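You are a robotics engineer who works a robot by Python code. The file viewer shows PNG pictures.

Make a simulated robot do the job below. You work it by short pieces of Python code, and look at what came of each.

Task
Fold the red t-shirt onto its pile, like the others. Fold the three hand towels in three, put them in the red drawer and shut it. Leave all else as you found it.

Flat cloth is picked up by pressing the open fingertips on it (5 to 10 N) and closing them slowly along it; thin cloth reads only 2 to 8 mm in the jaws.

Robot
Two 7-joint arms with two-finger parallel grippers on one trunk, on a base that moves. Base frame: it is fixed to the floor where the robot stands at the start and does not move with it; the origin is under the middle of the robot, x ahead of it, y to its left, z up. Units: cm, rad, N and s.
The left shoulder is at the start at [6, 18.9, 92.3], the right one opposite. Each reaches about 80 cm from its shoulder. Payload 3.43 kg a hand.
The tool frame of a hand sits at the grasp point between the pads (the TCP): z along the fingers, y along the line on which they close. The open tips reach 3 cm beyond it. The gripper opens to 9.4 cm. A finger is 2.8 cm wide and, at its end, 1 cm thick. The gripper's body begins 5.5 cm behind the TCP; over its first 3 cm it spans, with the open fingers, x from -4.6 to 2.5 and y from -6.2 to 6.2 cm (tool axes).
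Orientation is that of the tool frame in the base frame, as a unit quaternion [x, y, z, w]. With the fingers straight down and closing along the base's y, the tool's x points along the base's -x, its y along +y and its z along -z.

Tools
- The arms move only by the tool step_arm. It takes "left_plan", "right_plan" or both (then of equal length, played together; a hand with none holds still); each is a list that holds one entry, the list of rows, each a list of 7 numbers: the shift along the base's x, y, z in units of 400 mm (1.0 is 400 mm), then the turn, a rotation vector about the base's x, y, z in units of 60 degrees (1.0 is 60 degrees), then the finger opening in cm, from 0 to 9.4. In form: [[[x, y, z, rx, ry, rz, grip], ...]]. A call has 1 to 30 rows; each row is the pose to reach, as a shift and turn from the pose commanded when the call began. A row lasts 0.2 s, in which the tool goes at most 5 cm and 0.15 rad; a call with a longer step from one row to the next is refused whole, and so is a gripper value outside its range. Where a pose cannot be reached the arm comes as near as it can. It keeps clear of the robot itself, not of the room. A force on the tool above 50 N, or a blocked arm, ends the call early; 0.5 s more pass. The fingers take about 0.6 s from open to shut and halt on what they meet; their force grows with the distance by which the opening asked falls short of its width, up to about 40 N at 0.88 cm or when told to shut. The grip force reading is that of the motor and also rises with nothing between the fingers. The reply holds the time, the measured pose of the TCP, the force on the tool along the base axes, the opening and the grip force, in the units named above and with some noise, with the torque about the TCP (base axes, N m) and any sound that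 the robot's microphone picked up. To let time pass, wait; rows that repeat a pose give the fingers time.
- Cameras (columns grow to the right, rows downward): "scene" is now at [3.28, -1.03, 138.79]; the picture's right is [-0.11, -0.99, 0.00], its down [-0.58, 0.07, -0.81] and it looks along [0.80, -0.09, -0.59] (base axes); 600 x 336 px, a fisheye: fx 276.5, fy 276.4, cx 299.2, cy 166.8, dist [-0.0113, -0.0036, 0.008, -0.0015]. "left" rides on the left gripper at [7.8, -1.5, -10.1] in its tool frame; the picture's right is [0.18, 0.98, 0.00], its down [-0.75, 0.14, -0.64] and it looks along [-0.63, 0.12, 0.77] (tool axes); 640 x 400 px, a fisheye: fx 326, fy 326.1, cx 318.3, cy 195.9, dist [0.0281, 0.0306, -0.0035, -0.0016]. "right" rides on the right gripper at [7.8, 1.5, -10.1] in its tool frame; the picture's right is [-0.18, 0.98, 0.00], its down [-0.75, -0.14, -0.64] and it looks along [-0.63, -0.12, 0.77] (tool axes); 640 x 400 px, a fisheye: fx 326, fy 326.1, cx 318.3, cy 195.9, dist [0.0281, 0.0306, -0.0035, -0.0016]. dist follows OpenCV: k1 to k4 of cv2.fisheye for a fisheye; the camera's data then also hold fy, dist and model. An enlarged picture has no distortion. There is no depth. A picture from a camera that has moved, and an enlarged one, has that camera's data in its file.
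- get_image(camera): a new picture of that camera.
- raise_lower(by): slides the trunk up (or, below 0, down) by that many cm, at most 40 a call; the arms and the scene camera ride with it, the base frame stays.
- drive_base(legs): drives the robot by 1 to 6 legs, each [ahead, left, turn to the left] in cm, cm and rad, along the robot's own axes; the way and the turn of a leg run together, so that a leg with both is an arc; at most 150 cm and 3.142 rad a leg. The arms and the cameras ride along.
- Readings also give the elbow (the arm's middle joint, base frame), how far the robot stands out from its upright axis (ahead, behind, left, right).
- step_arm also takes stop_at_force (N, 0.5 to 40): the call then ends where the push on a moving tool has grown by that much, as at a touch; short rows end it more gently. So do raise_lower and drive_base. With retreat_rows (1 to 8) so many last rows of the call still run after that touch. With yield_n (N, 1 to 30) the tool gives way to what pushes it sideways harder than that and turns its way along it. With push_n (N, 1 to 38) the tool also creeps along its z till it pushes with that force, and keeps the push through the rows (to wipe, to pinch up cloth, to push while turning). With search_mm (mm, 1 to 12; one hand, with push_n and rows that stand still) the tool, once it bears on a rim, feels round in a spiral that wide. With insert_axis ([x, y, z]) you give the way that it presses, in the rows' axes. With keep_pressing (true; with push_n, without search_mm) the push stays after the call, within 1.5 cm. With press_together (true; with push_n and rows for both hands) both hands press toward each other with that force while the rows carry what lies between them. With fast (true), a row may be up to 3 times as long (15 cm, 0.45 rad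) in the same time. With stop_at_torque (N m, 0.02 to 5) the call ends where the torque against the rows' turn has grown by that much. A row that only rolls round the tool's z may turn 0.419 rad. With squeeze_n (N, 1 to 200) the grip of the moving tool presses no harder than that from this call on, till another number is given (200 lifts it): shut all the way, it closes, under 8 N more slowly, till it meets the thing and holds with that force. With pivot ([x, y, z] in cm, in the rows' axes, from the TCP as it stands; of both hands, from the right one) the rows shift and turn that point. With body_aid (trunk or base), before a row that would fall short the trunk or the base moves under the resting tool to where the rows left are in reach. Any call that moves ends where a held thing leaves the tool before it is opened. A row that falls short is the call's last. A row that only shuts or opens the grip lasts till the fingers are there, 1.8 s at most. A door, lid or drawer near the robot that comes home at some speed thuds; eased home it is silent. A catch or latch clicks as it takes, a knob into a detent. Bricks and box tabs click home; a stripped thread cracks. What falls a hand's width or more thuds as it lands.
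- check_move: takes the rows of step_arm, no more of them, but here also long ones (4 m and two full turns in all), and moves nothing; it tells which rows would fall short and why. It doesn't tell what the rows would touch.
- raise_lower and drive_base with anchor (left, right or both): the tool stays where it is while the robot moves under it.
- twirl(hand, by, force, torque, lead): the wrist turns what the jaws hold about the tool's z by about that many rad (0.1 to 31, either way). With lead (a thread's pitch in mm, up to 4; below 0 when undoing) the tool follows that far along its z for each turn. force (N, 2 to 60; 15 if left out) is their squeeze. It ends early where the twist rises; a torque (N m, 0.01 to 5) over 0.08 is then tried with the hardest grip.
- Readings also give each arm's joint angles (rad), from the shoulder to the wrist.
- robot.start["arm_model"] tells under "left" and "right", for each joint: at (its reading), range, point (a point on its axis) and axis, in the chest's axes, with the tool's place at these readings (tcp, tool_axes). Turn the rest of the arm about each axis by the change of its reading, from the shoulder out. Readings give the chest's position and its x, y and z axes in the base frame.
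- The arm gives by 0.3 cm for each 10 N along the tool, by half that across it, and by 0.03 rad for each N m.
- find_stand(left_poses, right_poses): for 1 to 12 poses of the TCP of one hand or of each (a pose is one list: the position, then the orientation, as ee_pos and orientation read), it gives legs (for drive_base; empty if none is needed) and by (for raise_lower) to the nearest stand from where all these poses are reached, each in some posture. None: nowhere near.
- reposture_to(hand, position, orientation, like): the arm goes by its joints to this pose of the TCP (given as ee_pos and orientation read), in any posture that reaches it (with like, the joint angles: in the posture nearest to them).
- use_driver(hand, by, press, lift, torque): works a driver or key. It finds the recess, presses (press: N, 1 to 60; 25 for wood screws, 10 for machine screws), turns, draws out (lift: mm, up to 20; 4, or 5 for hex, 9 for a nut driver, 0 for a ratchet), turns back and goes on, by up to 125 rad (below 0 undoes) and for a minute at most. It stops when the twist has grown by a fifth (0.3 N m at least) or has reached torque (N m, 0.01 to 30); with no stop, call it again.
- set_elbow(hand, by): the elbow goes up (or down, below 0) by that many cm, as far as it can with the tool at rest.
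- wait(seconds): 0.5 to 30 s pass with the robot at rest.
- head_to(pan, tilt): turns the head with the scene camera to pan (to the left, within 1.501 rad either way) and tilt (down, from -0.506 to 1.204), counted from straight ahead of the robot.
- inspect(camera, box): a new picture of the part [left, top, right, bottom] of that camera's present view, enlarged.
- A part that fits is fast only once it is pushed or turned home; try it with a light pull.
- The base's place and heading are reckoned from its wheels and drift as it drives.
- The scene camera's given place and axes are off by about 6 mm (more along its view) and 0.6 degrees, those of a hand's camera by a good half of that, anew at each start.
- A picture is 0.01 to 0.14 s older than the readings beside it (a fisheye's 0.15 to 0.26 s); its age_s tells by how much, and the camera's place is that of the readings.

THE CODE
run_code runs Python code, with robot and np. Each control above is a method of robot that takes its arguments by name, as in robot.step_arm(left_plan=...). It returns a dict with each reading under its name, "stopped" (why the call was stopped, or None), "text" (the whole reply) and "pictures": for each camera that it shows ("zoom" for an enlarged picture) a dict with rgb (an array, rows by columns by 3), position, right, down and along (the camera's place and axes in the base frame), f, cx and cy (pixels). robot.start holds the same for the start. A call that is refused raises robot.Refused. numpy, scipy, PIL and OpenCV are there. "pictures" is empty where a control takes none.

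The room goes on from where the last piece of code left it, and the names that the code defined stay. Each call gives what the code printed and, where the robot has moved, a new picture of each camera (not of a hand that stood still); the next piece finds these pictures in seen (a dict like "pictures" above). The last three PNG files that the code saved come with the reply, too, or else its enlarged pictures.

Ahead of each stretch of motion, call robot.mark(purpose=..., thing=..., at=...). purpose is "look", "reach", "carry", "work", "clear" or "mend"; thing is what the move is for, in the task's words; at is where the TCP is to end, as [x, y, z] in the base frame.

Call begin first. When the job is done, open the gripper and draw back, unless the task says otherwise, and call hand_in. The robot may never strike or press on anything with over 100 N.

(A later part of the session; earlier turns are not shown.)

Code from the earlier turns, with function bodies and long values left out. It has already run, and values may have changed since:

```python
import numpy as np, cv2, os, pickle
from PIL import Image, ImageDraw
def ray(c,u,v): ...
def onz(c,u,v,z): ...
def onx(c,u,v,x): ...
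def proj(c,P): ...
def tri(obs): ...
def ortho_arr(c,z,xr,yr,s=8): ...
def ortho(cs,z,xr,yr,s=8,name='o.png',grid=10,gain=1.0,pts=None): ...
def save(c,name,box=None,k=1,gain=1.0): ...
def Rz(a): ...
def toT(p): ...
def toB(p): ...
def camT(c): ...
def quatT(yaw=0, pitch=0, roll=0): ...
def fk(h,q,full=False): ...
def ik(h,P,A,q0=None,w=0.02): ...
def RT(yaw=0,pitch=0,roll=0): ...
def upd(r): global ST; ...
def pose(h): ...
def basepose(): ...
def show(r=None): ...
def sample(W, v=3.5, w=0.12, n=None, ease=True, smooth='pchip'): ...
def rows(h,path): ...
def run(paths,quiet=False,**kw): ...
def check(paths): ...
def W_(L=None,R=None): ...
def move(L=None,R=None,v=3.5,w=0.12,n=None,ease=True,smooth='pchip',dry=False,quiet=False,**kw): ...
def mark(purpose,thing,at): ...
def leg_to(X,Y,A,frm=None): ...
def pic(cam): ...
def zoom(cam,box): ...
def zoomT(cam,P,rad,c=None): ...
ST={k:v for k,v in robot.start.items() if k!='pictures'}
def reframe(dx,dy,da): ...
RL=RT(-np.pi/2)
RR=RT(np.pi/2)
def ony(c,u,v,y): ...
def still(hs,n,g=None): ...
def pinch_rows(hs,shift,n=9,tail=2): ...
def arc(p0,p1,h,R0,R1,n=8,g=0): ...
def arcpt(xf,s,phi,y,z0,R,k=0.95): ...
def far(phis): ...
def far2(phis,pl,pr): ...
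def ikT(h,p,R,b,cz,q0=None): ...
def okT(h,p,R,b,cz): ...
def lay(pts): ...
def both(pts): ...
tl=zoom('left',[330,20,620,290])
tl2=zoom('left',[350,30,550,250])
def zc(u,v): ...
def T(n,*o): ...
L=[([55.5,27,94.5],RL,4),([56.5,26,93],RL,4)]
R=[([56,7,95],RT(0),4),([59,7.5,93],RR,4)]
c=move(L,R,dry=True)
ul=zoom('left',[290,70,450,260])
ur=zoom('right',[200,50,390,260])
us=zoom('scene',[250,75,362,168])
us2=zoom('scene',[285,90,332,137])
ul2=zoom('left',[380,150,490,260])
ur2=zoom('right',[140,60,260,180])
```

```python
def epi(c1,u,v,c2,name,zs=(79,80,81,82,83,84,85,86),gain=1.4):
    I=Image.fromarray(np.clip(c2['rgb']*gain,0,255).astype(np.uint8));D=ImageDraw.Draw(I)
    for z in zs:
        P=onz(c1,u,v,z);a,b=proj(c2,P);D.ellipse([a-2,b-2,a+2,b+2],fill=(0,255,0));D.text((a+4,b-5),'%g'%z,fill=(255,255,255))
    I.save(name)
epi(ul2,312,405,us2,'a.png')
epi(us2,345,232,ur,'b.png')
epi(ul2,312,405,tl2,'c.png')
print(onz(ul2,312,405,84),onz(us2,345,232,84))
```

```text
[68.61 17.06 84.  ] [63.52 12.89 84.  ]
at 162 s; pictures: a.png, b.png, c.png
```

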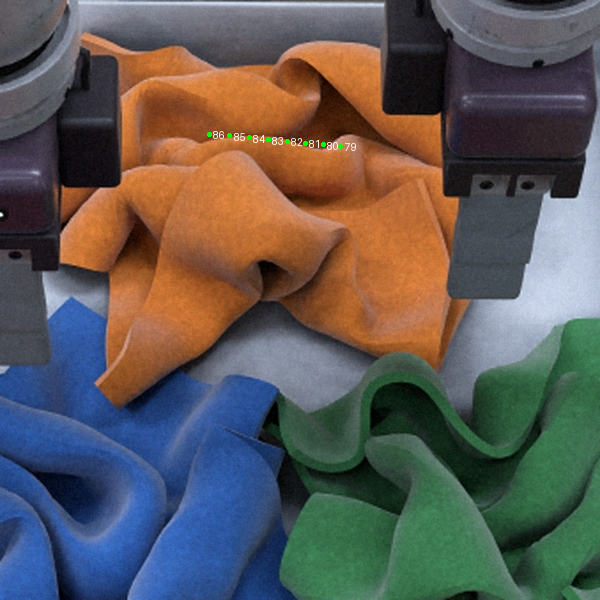

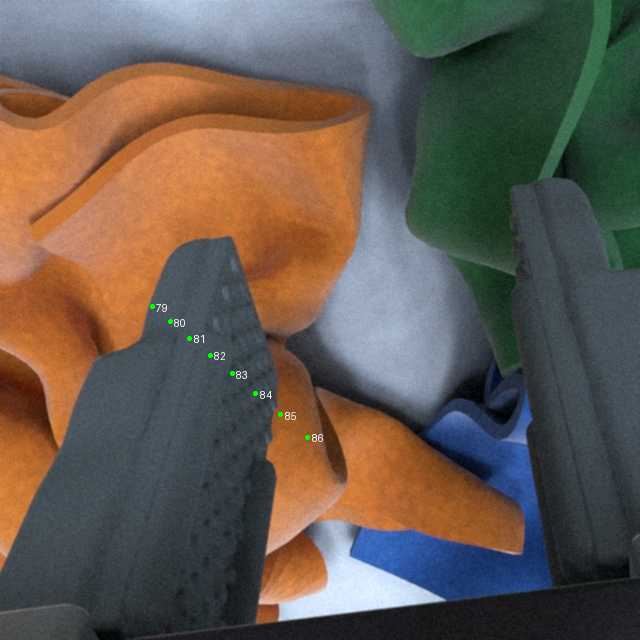

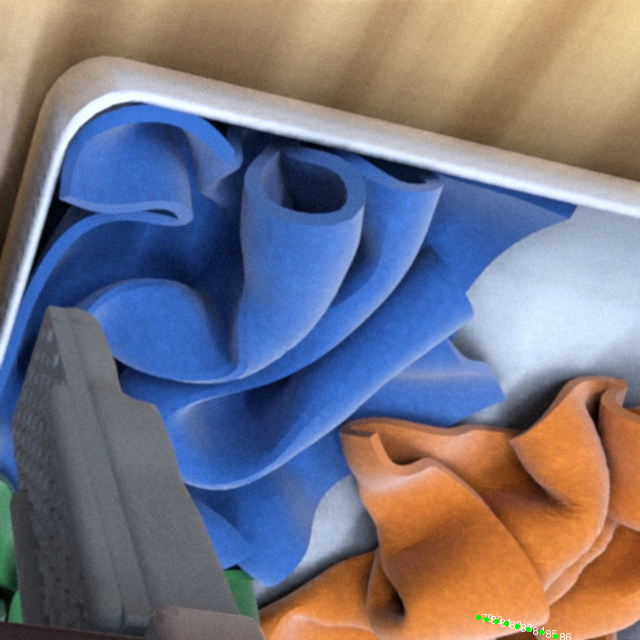

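```python
RA=RT(0,0.42)
def tipto(p,R): return np.array(p,float)-3*R[:,2]
mark('reach','orange hand towel',tipto([65.5,17.4,83.8],RA))
L=[([58,24,94.5],RT(-0.9,0.15),5),(tipto([63.5,17.5,88.5],RA),RA,6.5)]
R=[([52,-2,97],RR,4),([42,-5,100],RR,4)]
c=move(L,R,dry=True)
if 'every row' in c['text']:
    r=move(L,R)
    ul3=zoom('left',[200,30,440,250]);save(ul3,'a.png',gain=1.4)
    us3=zoom('scene',[265,75,350,150]);save(us3,'b.png',gain=1.4)
```

```text
16 rows: every row is in reach
left p [62.27 17.48 91.21] z-ax [ 0.4   0.01 -0.91] y-ax [-0.    1.    0.01] F [0.5 1.6 1.2] gap 6.32 gf 0.0
right p [ 41.96  -5.11 100.01] z-ax [ 0. -0. -1.] y-ax [-1. -0. -0.] F [ 0.1  0.  -0.1] gap 4.07 gf 0.1
t 166.3 base [ 3.   17.92  0.01] chest z 121.75
  > left joints allow a turn about the tool's z of: [4.014, -2.269]
  > right joints allow a turn about the tool's z of: [4.712, -1.222]
at 166 s; pictures: scene, right, left, a.png, b.png
```

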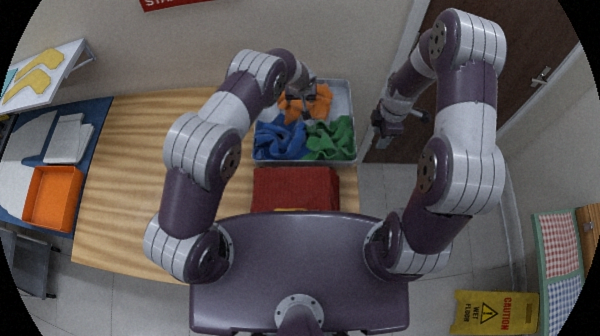

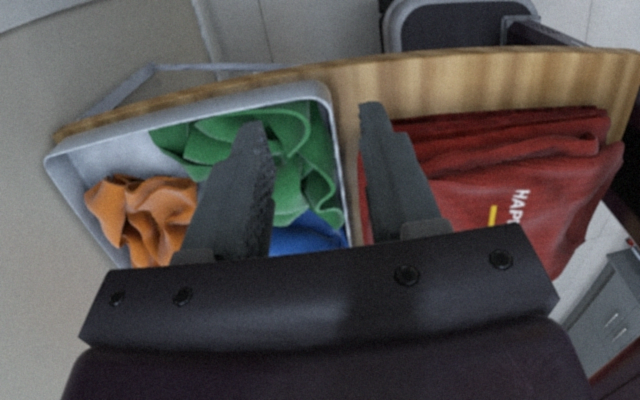

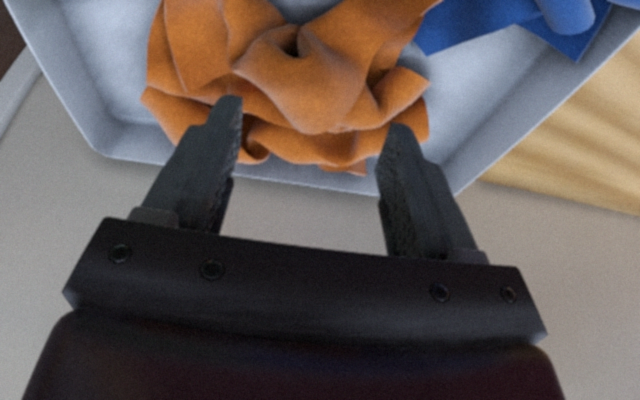

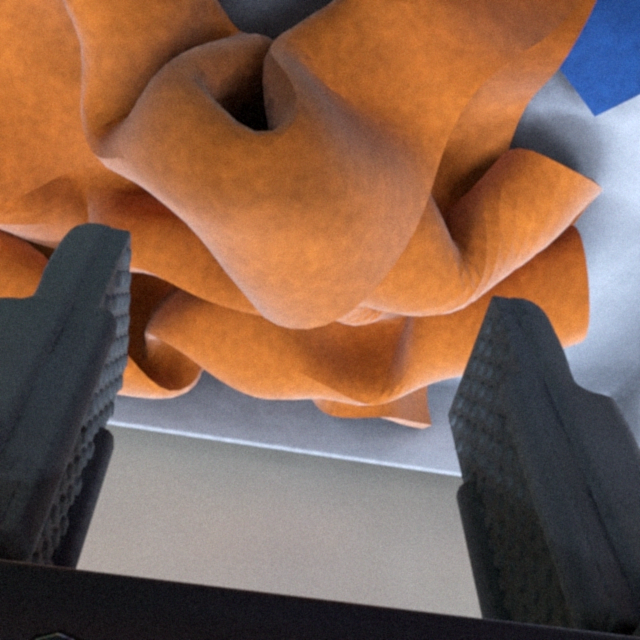

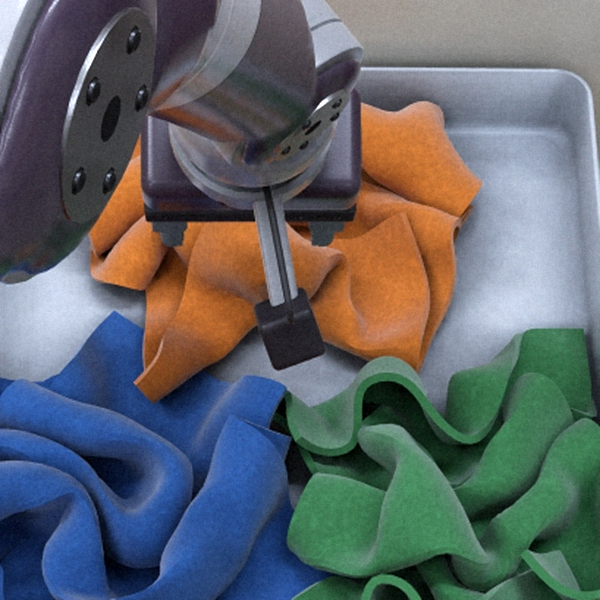

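```python
T('c1',(ul3,295,329),(ul2,312,405));T('c1',(ul3,295,329),(tl2,549,615));T('c1',(ul2,312,405),(tl2,549,615))
T('right apex',(ul3,103,160),(us2,345,232));T('hole',(ul3,262,118),(tl2,385,612))
T('left fold',(ul3,600,187),(ul,541,90));T('left fold2',(ul3,513,149),(ul,464,187))
epi(ul3,295,329,ul,'a.png',zs=(82,83,84,85,86));epi(ul3,295,329,tl,'b.png',zs=(82,83,84,85,86))
```

```text
c1 [68.22 17.51 84.44] [0.07, 0.07]
c1 [69.52 17.63 83.43] [0.05, 0.05]
c1 [67.72 18.49 85.02] [0.41, 0.41]
right apex [62.15 13.03 85.81] [0.03, 0.03]
hole [62.79 15.87 82.95] [0.04, 0.04]
left fold [66.54 26.22 78.52] [0.01, 0.01]
left fold2 [65.86 23.23 78.32] [0.11, 0.11]
at 166 s; pictures: a.png, b.png
```

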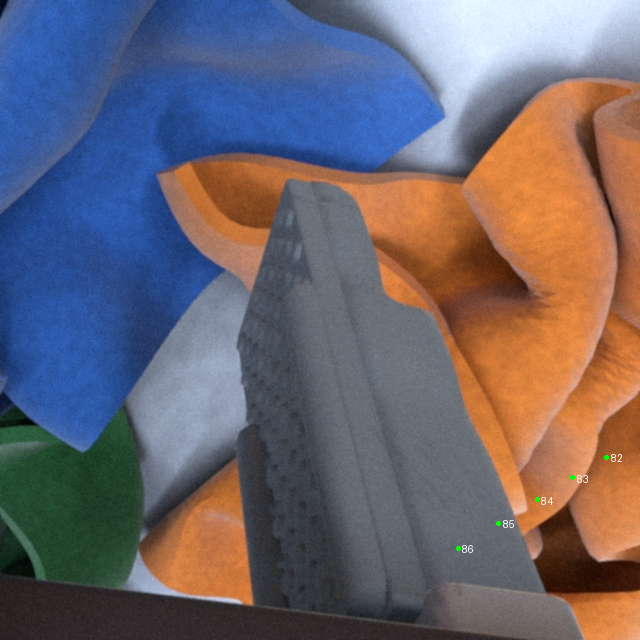

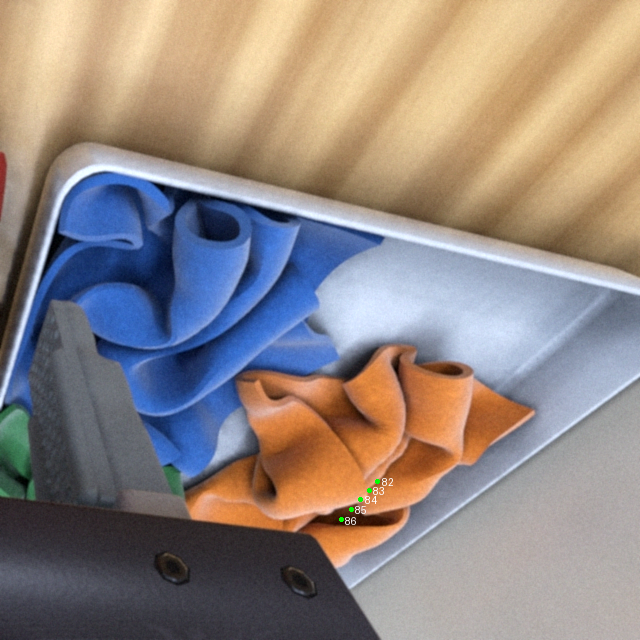

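```python
L=[(tipto([65.3,17.6,86],RA),RA,8),(tipto([66.9,17.6,82.9],RA),RA,8)]
c=move(L,None,v=1.8,dry=True)
if 'every row' in c['text']:
    r=move(L,None,v=1.8,stop_at_force=6,quiet=True)
    u4=zoom('left',[200,20,440,220]);save(u4,'a.png',gain=1.5)
    show(r)
```

```text
6 rows: every row is in reach
left p [65.66 17.62 85.67] z-ax [ 0.41 -0.   -0.91] y-ax [-0.  1. -0.] F [0.4 1.6 1.4] gap 8.02 gf 0.1
right p [ 41.97  -5.1  100.01] z-ax [ 0. -0. -1.] y-ax [-1. -0. -0.] F [-0.1  0.2 -0.4] gap 4.07 gf 0.1
t 169.4 base [ 3.   17.92  0.01] chest z 121.75
  > left joints allow a turn about the tool's z of: [3.665, -2.269]
at 169 s; pictures: scene, left, a.png
```

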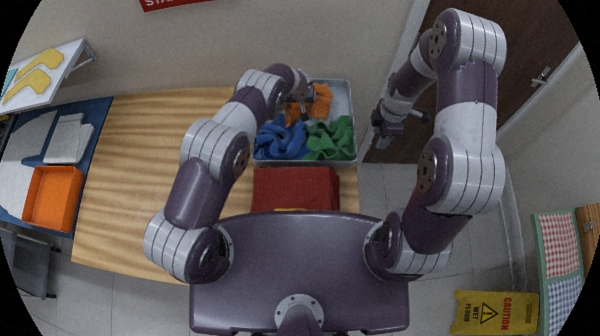

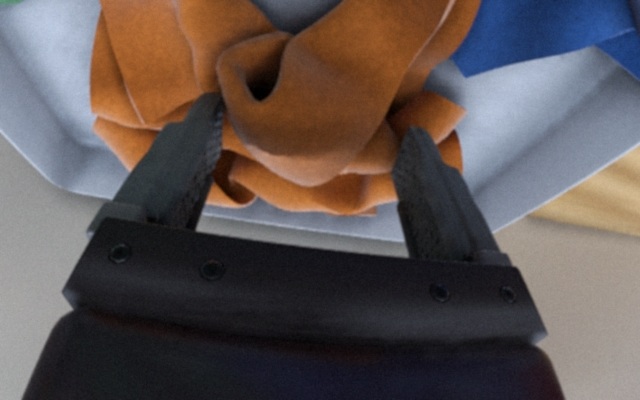

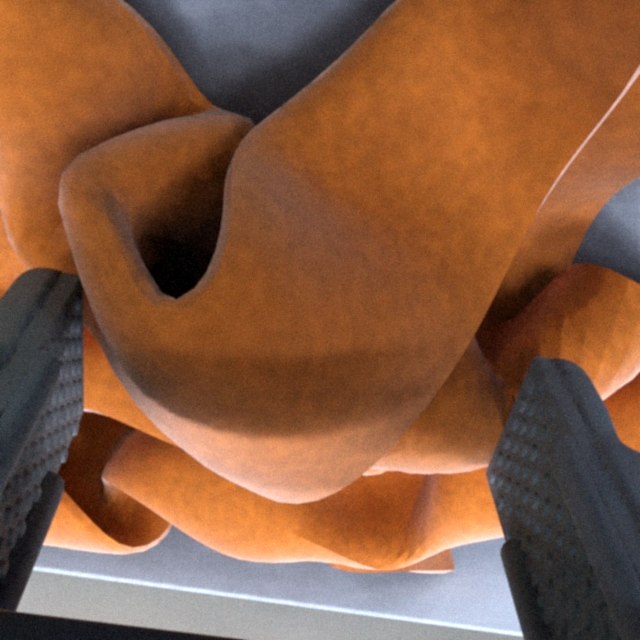

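```python
p,Rq=pose('left')
r=run({'left':[(p,Rq,g) for g in (6.5,5,3.8,2.6,1.6,0.8,0,0)]})
u4=zoom('left',[200,0,440,200]);save(u4,'a.png',gain=1.5)
mark('carry','orange hand towel',[20,80,84])
r=move([([63,17.6,92],RA,0),([58,18.5,100],RA,0)],None,v=2.5)
us4=zoom('scene',[250,70,362,168]);save(us4,'b.png',gain=1.4)
```

```text
left p [65.72 17.55 85.6 ] z-ax [ 0.41 -0.   -0.91] y-ax [-0.  1. -0.] F [0.3 1.6 0.9] gap 0.9 gf 40.2
right p [ 41.96  -5.11 100.01] z-ax [ 0. -0. -1.] y-ax [-1. -0. -0.] F [0.2 0.1 0. ] gap 4.07 gf 0.0
t 173.2 base [ 3.   17.92  0.01] chest z 121.75
  > left joints allow a turn about the tool's z of: [3.665, -2.269]
left p [ 57.98  18.53 100.08] z-ax [ 0.41  0.   -0.91] y-ax [-0.  1. -0.] F [0.5 1.6 0.6] gap 0.9 gf 39.9
right p [ 41.98  -5.09 100.  ] z-ax [ 0. -0. -1.] y-ax [-1. -0. -0.] F [ 0.2  0.3 -0.3] gap 4.07 gf 0.0
t 175.4 base [ 3.   17.92  0.01] chest z 121.75
  > left joints allow a turn about the tool's z of: [4.014, -2.269]
at 176 s; pictures: scene, left, a.png, b.png
```

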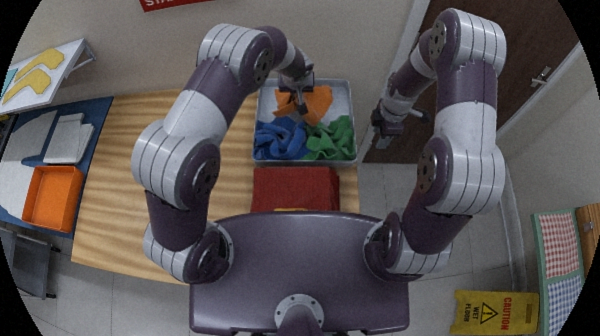

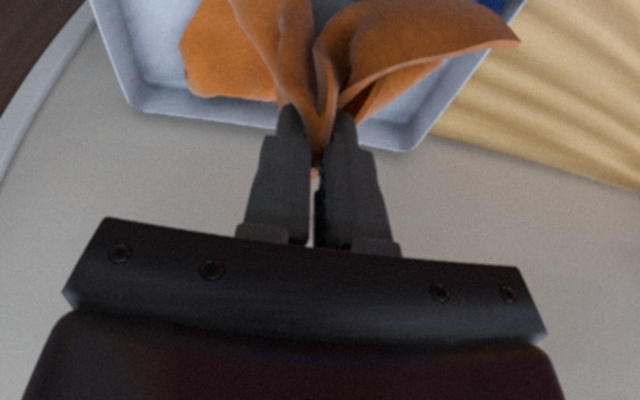

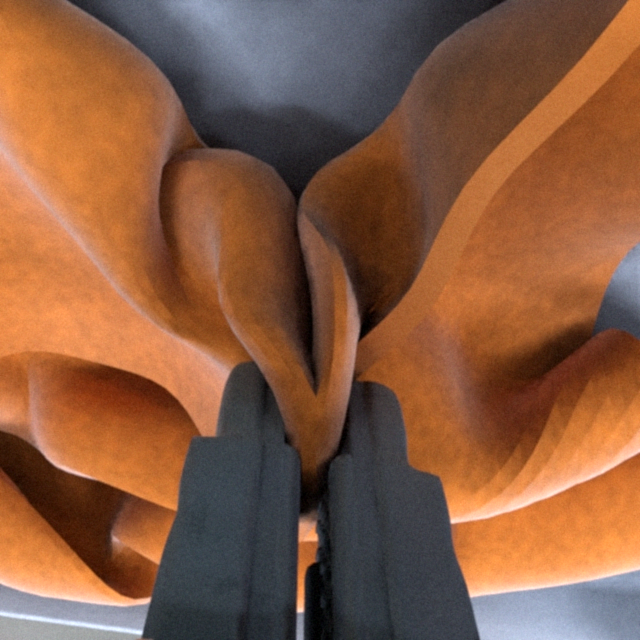

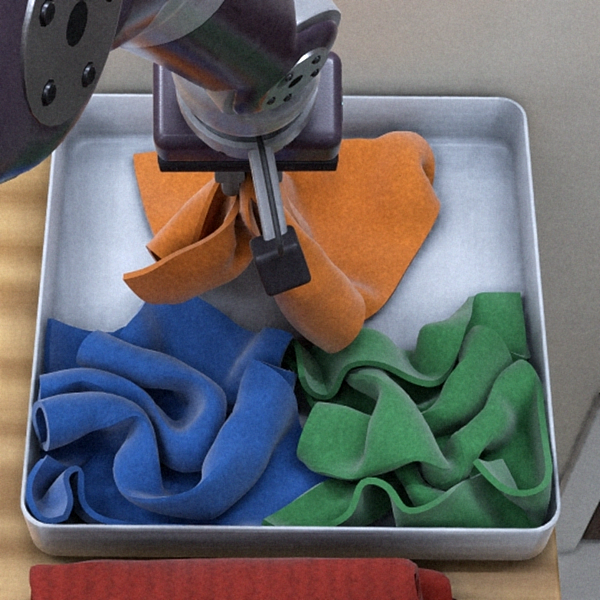

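```python
r=upd(robot.raise_lower(by=19.5)); show(r)
us4=zoom('scene',[240,60,370,190]);save(us4,'b.png',gain=1.4)
ur4=zoom('right',[0,100,320,400]);save(ur4,'a.png',gain=1.4)
```

```text
left p [ 58.03  18.56 119.45] z-ax [ 0.41 -0.   -0.91] y-ax [-0.  1. -0.] F [0.5 1.7 0.5] gap 0.9 gf 40.0
right p [ 42.09  -5.13 119.45] z-ax [ 0. -0. -1.] y-ax [-1. -0. -0.] F [ 0.1  0.6 -0.3] gap 4.07 gf 0.1
t 178.8 base [ 3.   17.92  0.01] chest z 141.27
at 180 s; pictures: scene, right, left, b.png, a.png
```

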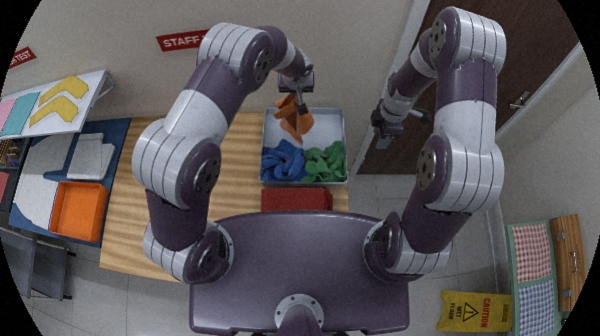

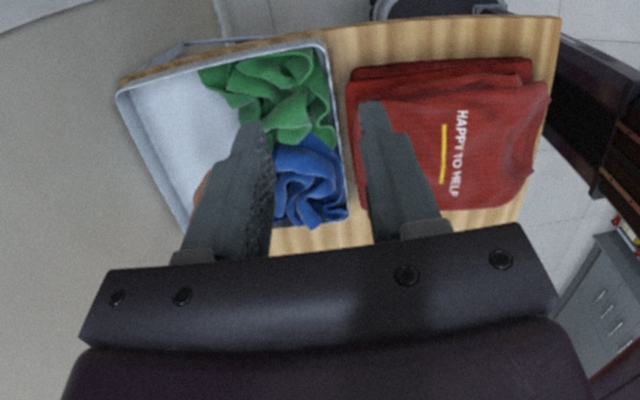

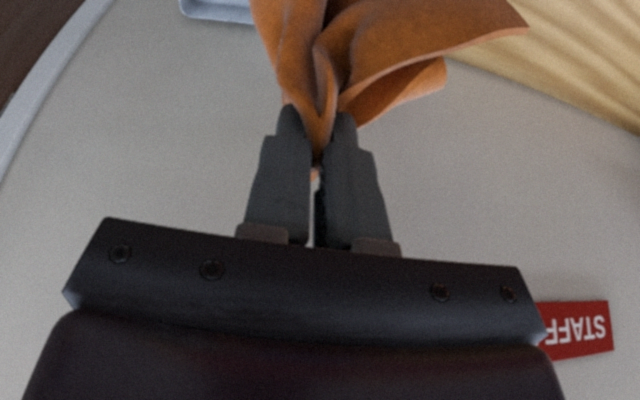

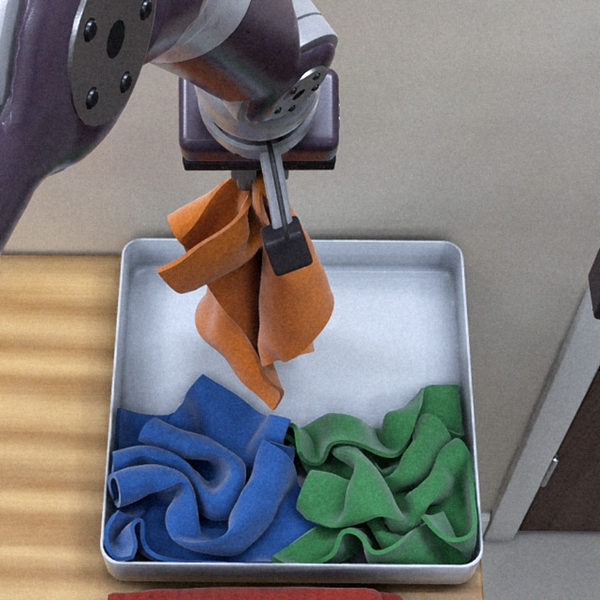

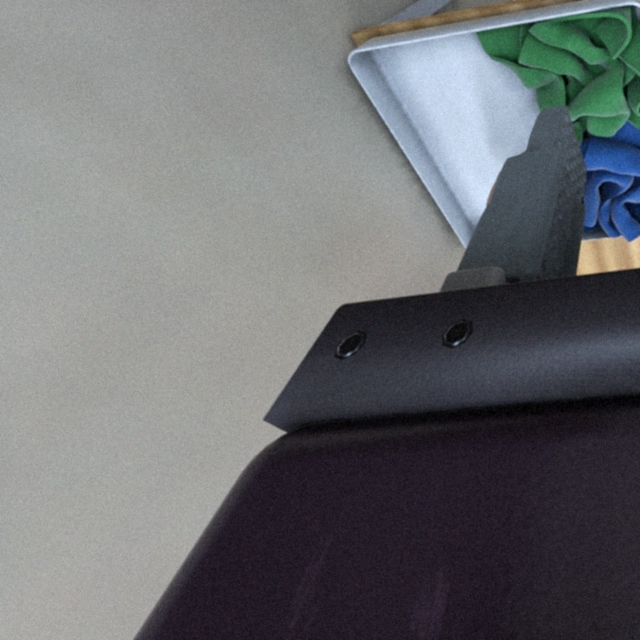

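```python
print([onx(us4,278,408,x) for x in (56,59,62)])
C={k:camT(v) for k,v in seen.items()}
T('corner',(C['left'],529,29),(us4,158,268))
r=upd(robot.drive_base(legs=[leg_to(-8,66,0)])); show(r)
us4=zoom('scene',[240,60,370,190]);save(us4,'b.png',gain=1.4)
```

```text
[array([56.  , 17.62, 85.91]), array([59.  , 17.6 , 80.32]), array([62.  , 17.58, 74.74])]
corner [ 52.08  26.19 113.91] [0.05, 0.05]
left p [ 47.12  66.4  119.5 ] z-ax [ 0.41 -0.   -0.91] y-ax [0.01 1.   0.  ] F [0.5 1.3 0.3] gap 0.9 gf 40.5
right p [ 30.97  42.84 119.45] z-ax [ 0.  0. -1.] y-ax [-1.  0.  0.] F [-0.3  0.2 -0.5] gap 4.07 gf 0.0
t 186.3 base [-8.03 66.6  -0.  ] chest z 141.24
at 187 s; pictures: scene, right, left, b.png
```

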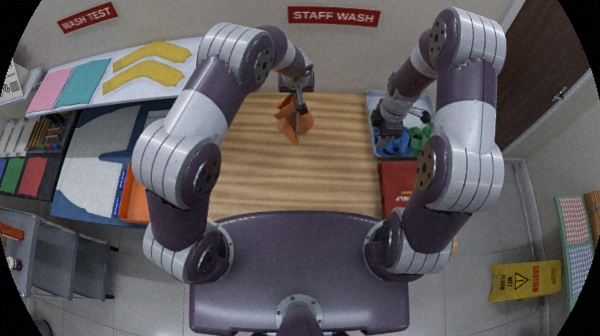

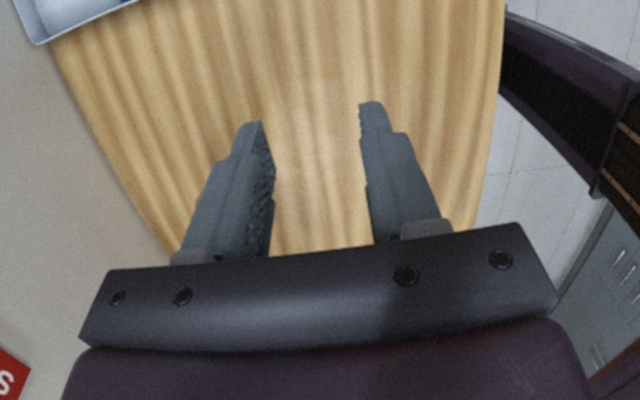

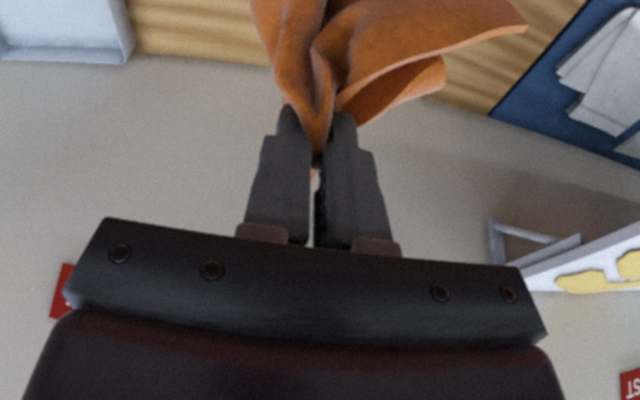

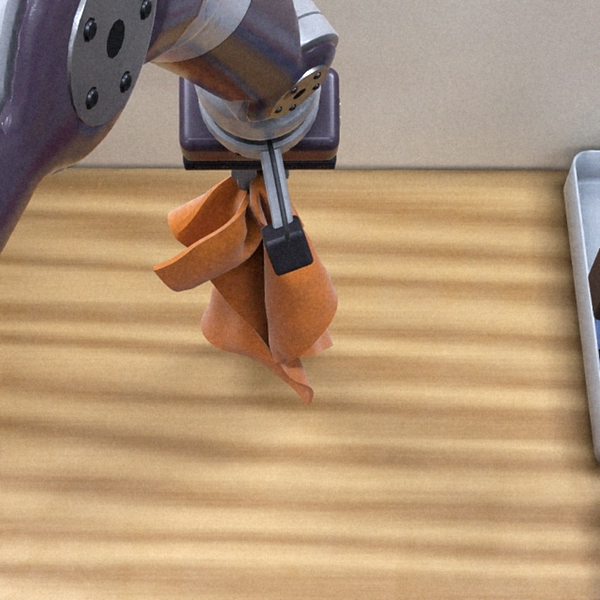

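```python
r=upd(robot.raise_lower(by=-4))
L=[([43,67,110],RT(0,0.42),0),([33,68.5,100],RT(0,0.35),0),([26,70,92],RT(0,0.25),0)]
c=move(L,None,v=3,dry=True)
if 'every row' in c['text']:
    r=move(L,None,v=3)
    us4=zoom('scene',[240,100,370,220]);save(us4,'b.png',gain=1.4)
```

```text
13 rows: every row is in reach
left p [25.98 70.03 91.99] z-ax [ 0.25  0.   -0.97] y-ax [-0.  1. -0.] F [0.7 0.9 0.5] gap 0.9 gf 40.4
right p [ 30.89  43.05 115.51] z-ax [-0. -0. -1.] y-ax [-1.  0.  0.] F [-0.3  0.2 -0.1] gap 4.07 gf 0.0
t 194.8 base [-8.04 66.62 -0.  ] chest z 137.02
  > left joints allow a turn about the tool's z of: [6.283, -0.698]
at 195 s; pictures: scene, right, left, b.png
```

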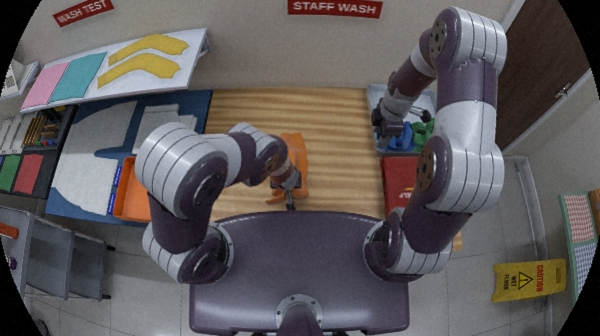

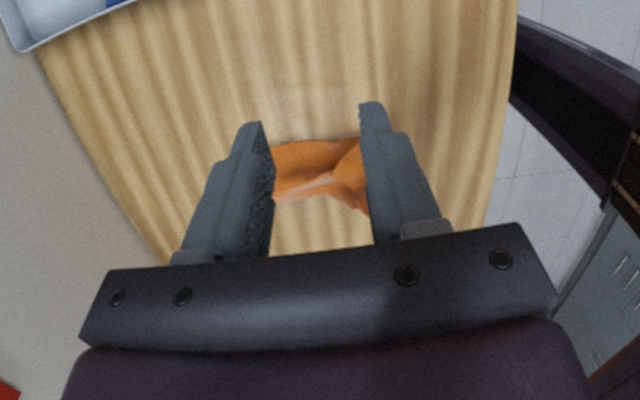

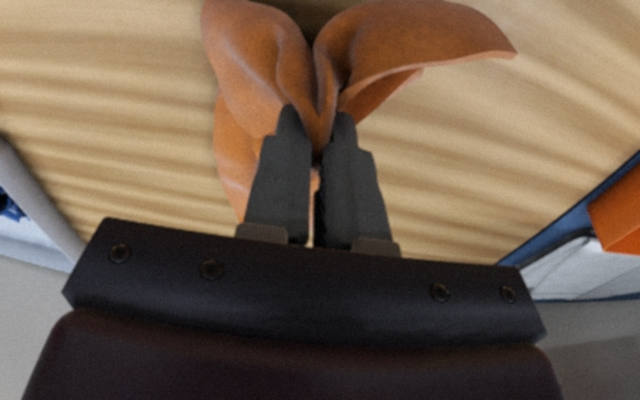

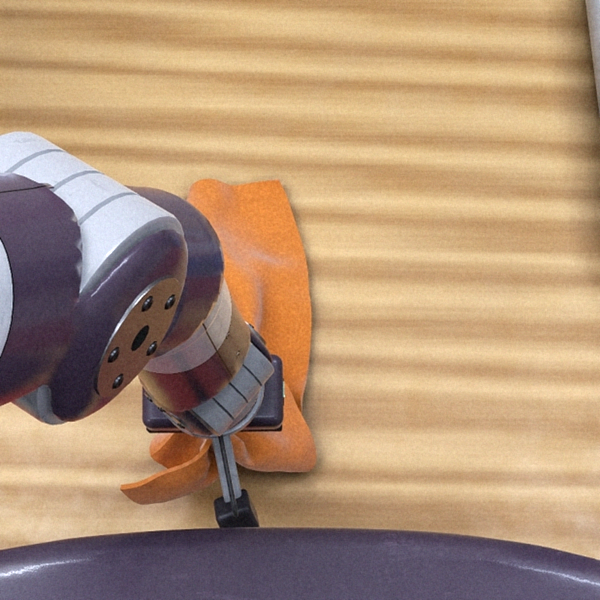

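```python
L=[([21.5,71,86],RT(0,0.25),0)]
c=move(L,None,v=3,dry=True)
if 'every row' in c['text']:
    r=move(L,None,v=3,quiet=True)
    mark('clear','orange hand towel',[24,92,100])
    r=move([([21,71,86.5],RT(0,0.22),4),([21,76,95],RT(-0.4,0.1),4),([24,90,100],RT(-1.3,0),4)],None)
    r=upd(robot.raise_lower(by=0.0)) if False else None
    us4=zoom('scene',[240,105,360,220]);save(us4,'b.png',gain=1.4)
```

```text
5 rows: every row is in reach
left p [ 24.01  90.05 100.  ] z-ax [-0.   -0.01 -1.  ] y-ax [ 0.96  0.26 -0.01] F [ 0.1  0.  -0.1] gap 4.01 gf 0.1
right p [ 30.91  43.16 115.51] z-ax [-0. -0. -1.] y-ax [-1.  0.  0.] F [-0.2  0.   0.2] gap 4.07 gf 0.0
t 201.1 base [-8.04 66.62 -0.  ] chest z 137.05
  > left joints allow a turn about the tool's z of: [4.363, -6.283]
at 201 s; pictures: scene, left, b.png
```

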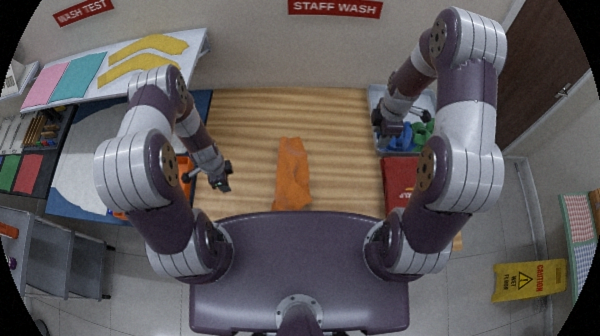

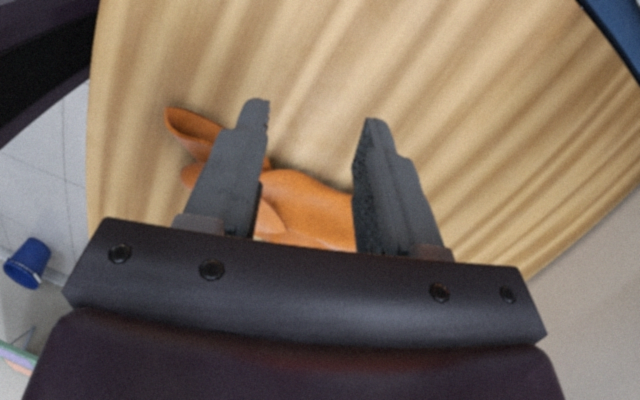

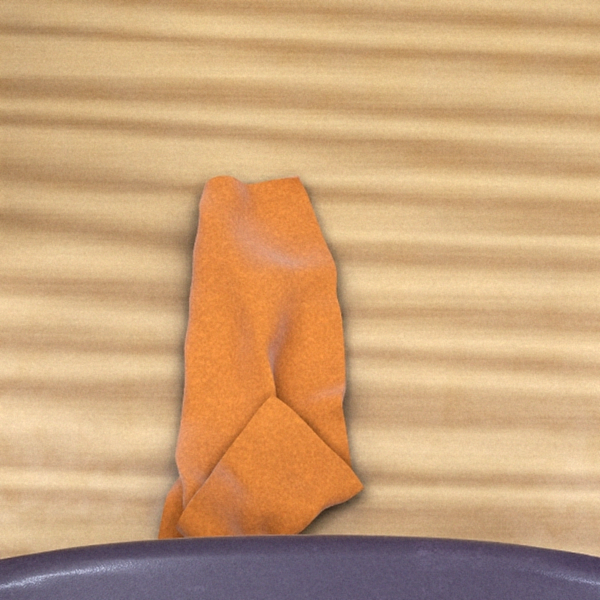

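```python
mark('reach','orange hand towel',[26,69,84])
r=upd(robot.drive_base(legs=[leg_to(-18,66,0)]))
r=move([([22,90,116],RL,4)],[([26,47,116],RR,4)],dry=True)
us4=zoom('scene',[245,90,350,195]);save(us4,'a.png',gain=1.4)
show()
```

```text
8 rows: left hand would fall short: row 5, 6, 7, 8 (row 5: joint 5 at its end (1 is at the shoulder); short by 2.9 cm and 0.035 rad; another posture of the arm reaches the last pose; with body_aid the robot looks for a place from which the rows are in reach)
left p [ 13.92  89.53 100.06] z-ax [-0.   -0.01 -1.  ] y-ax [ 0.96  0.27 -0.  ] F [0.  0.2 0.3] gap 4.01 gf 0.1
right p [ 20.87  42.63 115.56] z-ax [ 0. -0. -1.] y-ax [-1.  0. -0.] F [ 0.5  0.2 -0.6] gap 4.07 gf 0.1
t 202.8 base [-17.93  65.86  -0.  ] chest z 137.05
at 203 s; pictures: scene, right, left, a.png
```

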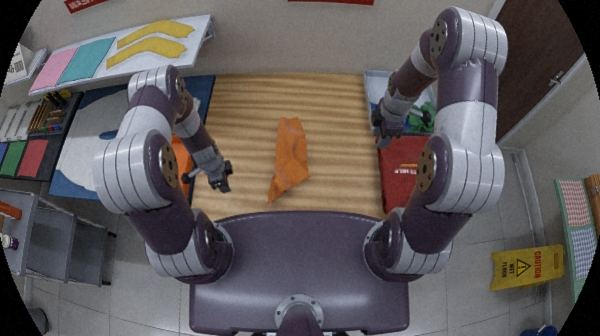

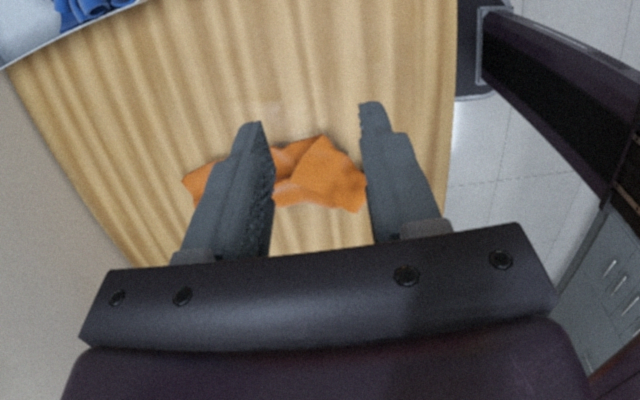

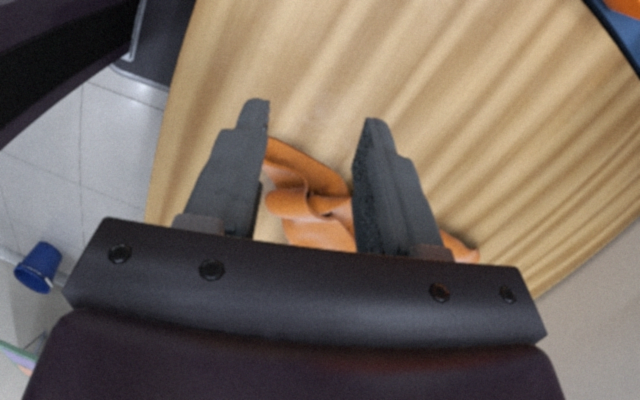

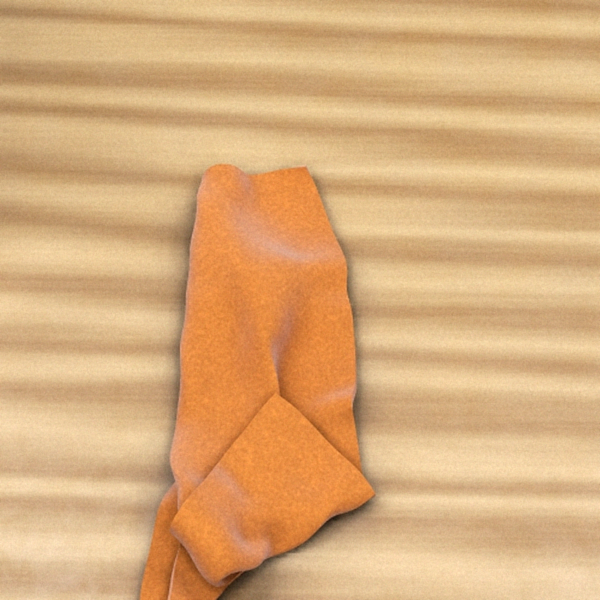

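```python
us5=zoom('scene',[240,108,342,210]);ortho(us5,79.5,(5,58),(52,88),s=18,name='a.png',gain=1.4,grid=5)
ul5=zoom('left',[250,120,370,260]);save(ul5,'b.png',gain=1.4)
ur5=zoom('right',[265,120,375,230]);save(ur5,'c.png',gain=1.4)
```

```text
at 203 s; pictures: a.png, b.png, c.png
```

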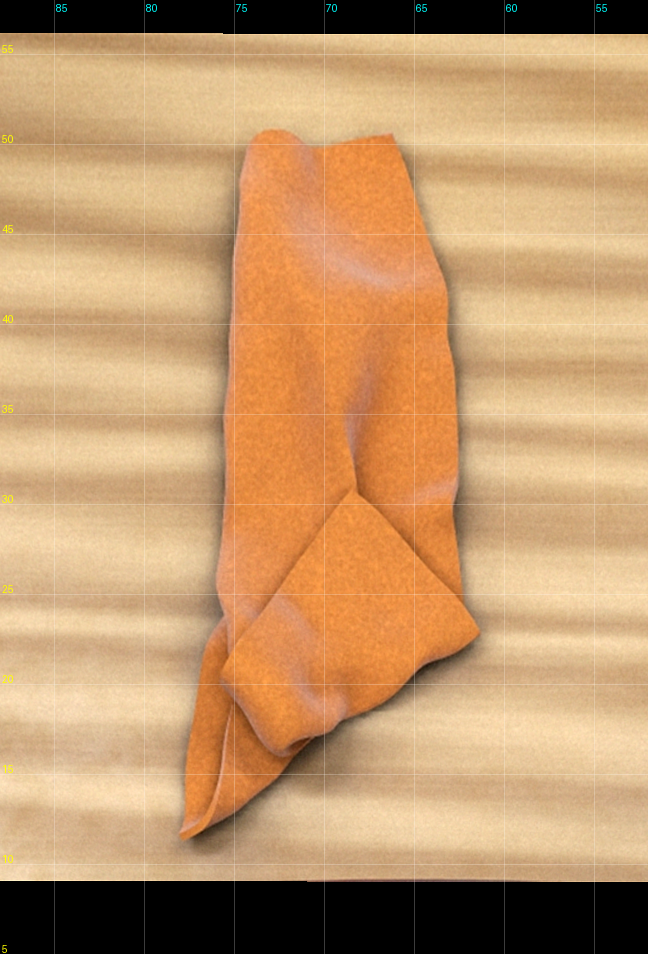

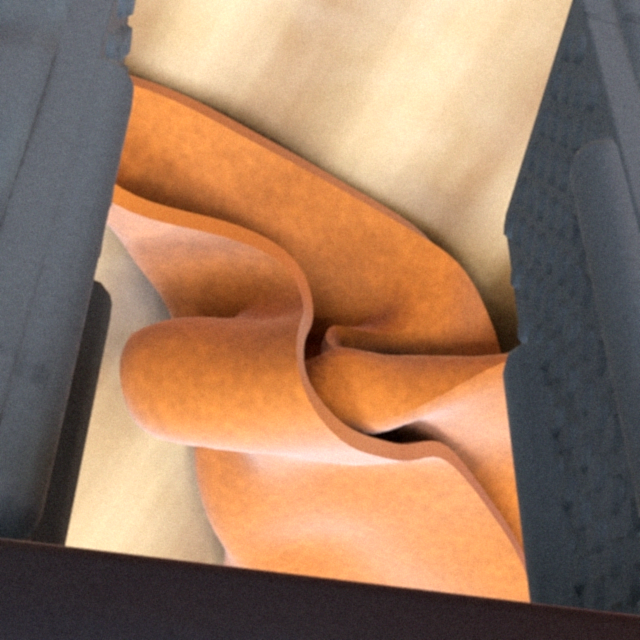

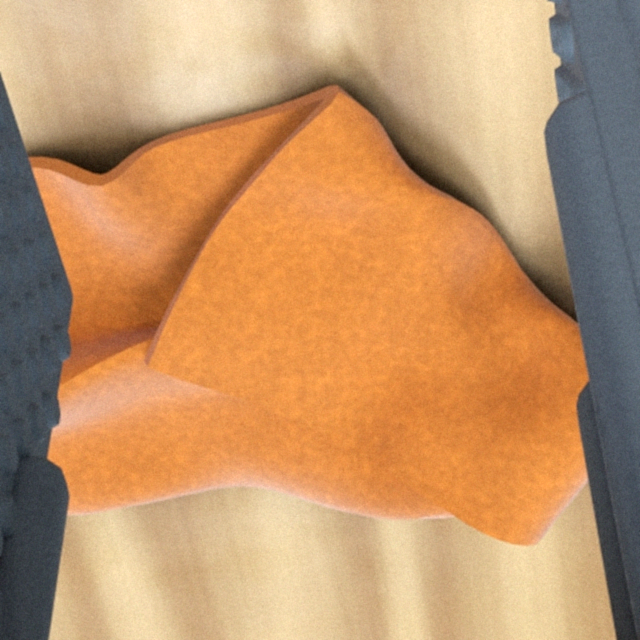

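```python
print(ST['left_joint angles'],ST['right_joint angles'])
for cz in (118,122,126):
    b=[-5,70,0]
    print(cz,okT('right',[48.8,67.8,81.4],RR,b,cz),okT('right',[40,66,cz-12],RT(np.pi/2,0.3),b,cz))
def Rside(sgn,roll):  # hand leaning in from the side, closing along X
    return RT(sgn*np.pi/2,0,sgn*roll)
for roll in (0.8,1.2,1.57):
    for y in (0,8,15):
        print(roll,y,Rside(-1,roll)[:,2],okT('left',[42,y,100],Rside(-1,roll),[0,0,0],138))
```

```text
[0.188, 0.426, 1.176, 1.522, -2.885, -0.021, 1.398] [0.129, 0.375, 0.459, 1.929, -0.005, 0.377, -1.696]
118 (np.True_, array([-0.34,  1.3 ,  0.12,  1.07,  0.  ,  0.65, -1.24])) (np.True_, array([-0.42,  0.32,  0.27,  1.88, -0.3 ,  0.42, -0.89]))
122 (np.True_, array([-0.34,  1.44,  0.09,  0.98,  0.  ,  0.64, -1.24])) (np.True_, array([-0.42,  0.32,  0.27,  1.88, -0.3 ,  0.42, -0.89]))
126 (np.True_, array([-0.34,  1.59,  0.04,  0.86,  0.  ,  0.65, -1.24])) (np.True_, array([-0.42,  0.32,  0.27,  1.88, -0.3 ,  0.42, -0.89]))
0.8 0 [ 0.   -0.72 -0.7 ] (np.True_, array([-0.12,  1.21,  0.32,  1.55, -1.53, -0.79,  0.1 ]))
0.8 8 [ 0.   -0.72 -0.7 ] (np.True_, array([ 0.11,  1.22,  0.28,  1.57, -1.74, -0.81,  0.09]))
0.8 15 [ 0.   -0.72 -0.7 ] (np.True_, array([ 0.29,  1.26,  0.24,  1.54, -1.96, -0.84,  0.14]))
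1.2 0 [ 0.   -0.93 -0.36] (np.True_, array([ 0.01,  1.36,  0.47,  1.22, -1.61, -1.2 ,  0.1 ]))
1.2 8 [ 0.   -0.93 -0.36] (np.True_, array([ 0.22,  1.43,  0.33,  1.28, -1.83, -1.23,  0.11]))
1.2 15 [ 0.   -0.93 -0.36] (np.True_, array([ 0.4 ,  1.46,  0.31,  1.19, -2.03, -1.28,  0.18]))
1.57 0 [ 0. -1. -0.] (np.True_, array([ 0.04,  1.7 ,  0.31,  0.99, -1.62, -1.58,  0.15]))
1.57 8 [ 0. -1. -0.] (np.True_, array([ 0.26,  1.68,  0.38,  0.86, -1.83, -1.63,  0.21]))
1.57 15 [ 0. -1. -0.] (np.True_, array([ 0.43,  1.83,  0.11,  0.92, -1.99, -1.69,  0.25]))
at 203 s; pictures: none, as the robot has not moved
```

```python
mark('reach','orange hand towel',[48.8,67.8,81.6])
r=upd(robot.drive_base(legs=[leg_to(-5,70,0)]))
r=upd(robot.raise_lower(by=-13))
Rw=[([46,63,92],RR,3.6),([48.6,67.6,86],RR,3.6)]
c=move(None,Rw,dry=True)
if 'every row' in c['text']:
    r=move(None,Rw)
    C={'right':pic('right')}
    ortho(C['right'],78.8,(36,58),(58,80),s=28,name='a.png',grid=2,gain=1.3)
```

```text
11 rows: every row is in reach
left p [26.97 93.82 87.03] z-ax [-0.   -0.01 -1.  ] y-ax [ 0.96  0.27 -0.01] F [ 0.2 -0.1  0.1] gap 4.01 gf 0.1
right p [48.72 67.61 86.  ] z-ax [-0.  0. -1.] y-ax [-1. -0.  0.] F [-0.1  0.1 -0.2] gap 3.78 gf 0.0
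t 210.1 base [-5.2  69.94 -0.  ] chest z 124.09
  > right joints allow a turn about the tool's z of: [4.189, -1.745]
at 210 s; pictures: scene, right, left, a.png
```

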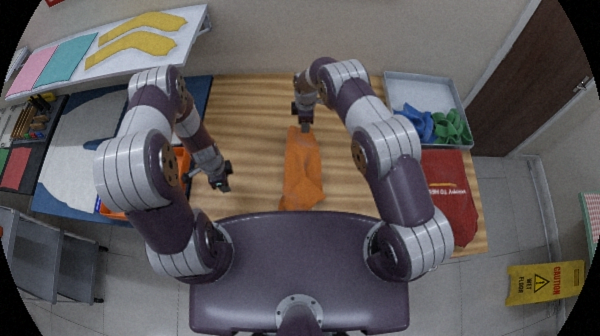

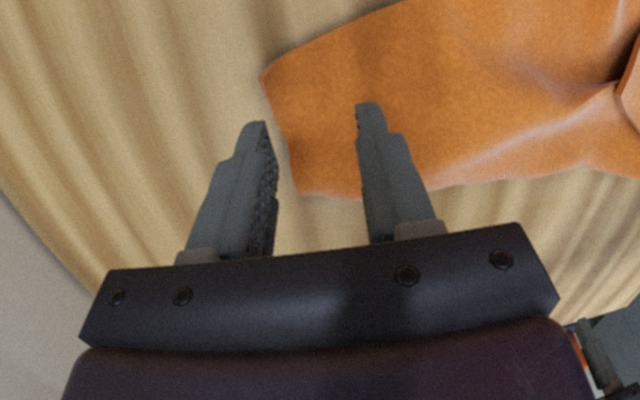

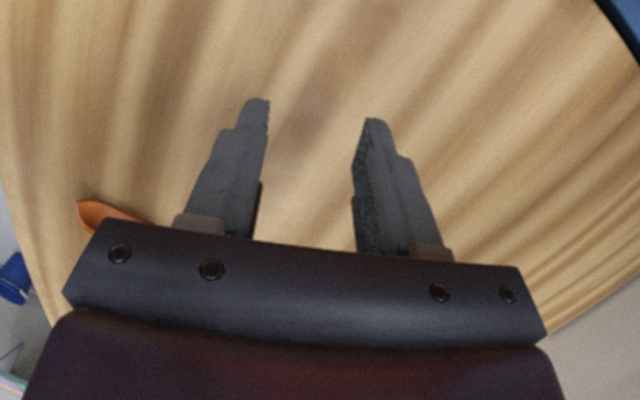

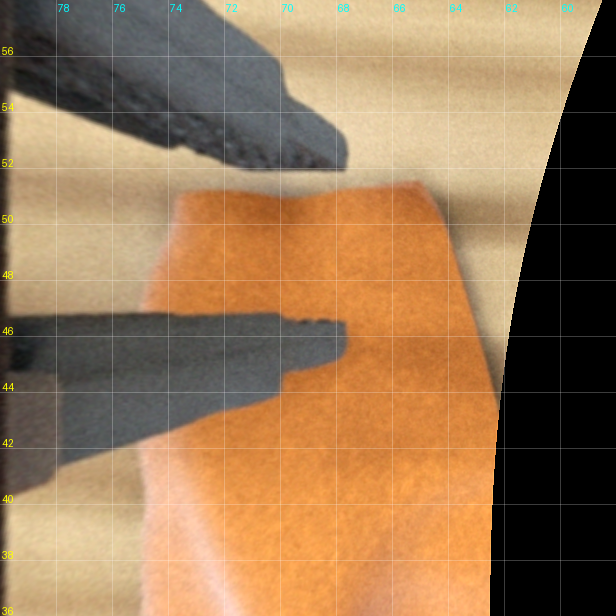

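```python
u6=zoom('right',[245,10,375,140]);save(u6,'a.png',gain=1.4)
u7=zoom('right',[380,0,640,200]);save(u7,'b.png',gain=1.4)
u8=zoom('scene',[275,115,330,170]);save(u8,'c.png',gain=1.4)
```

```text
at 210 s; pictures: a.png, b.png, c.png
```

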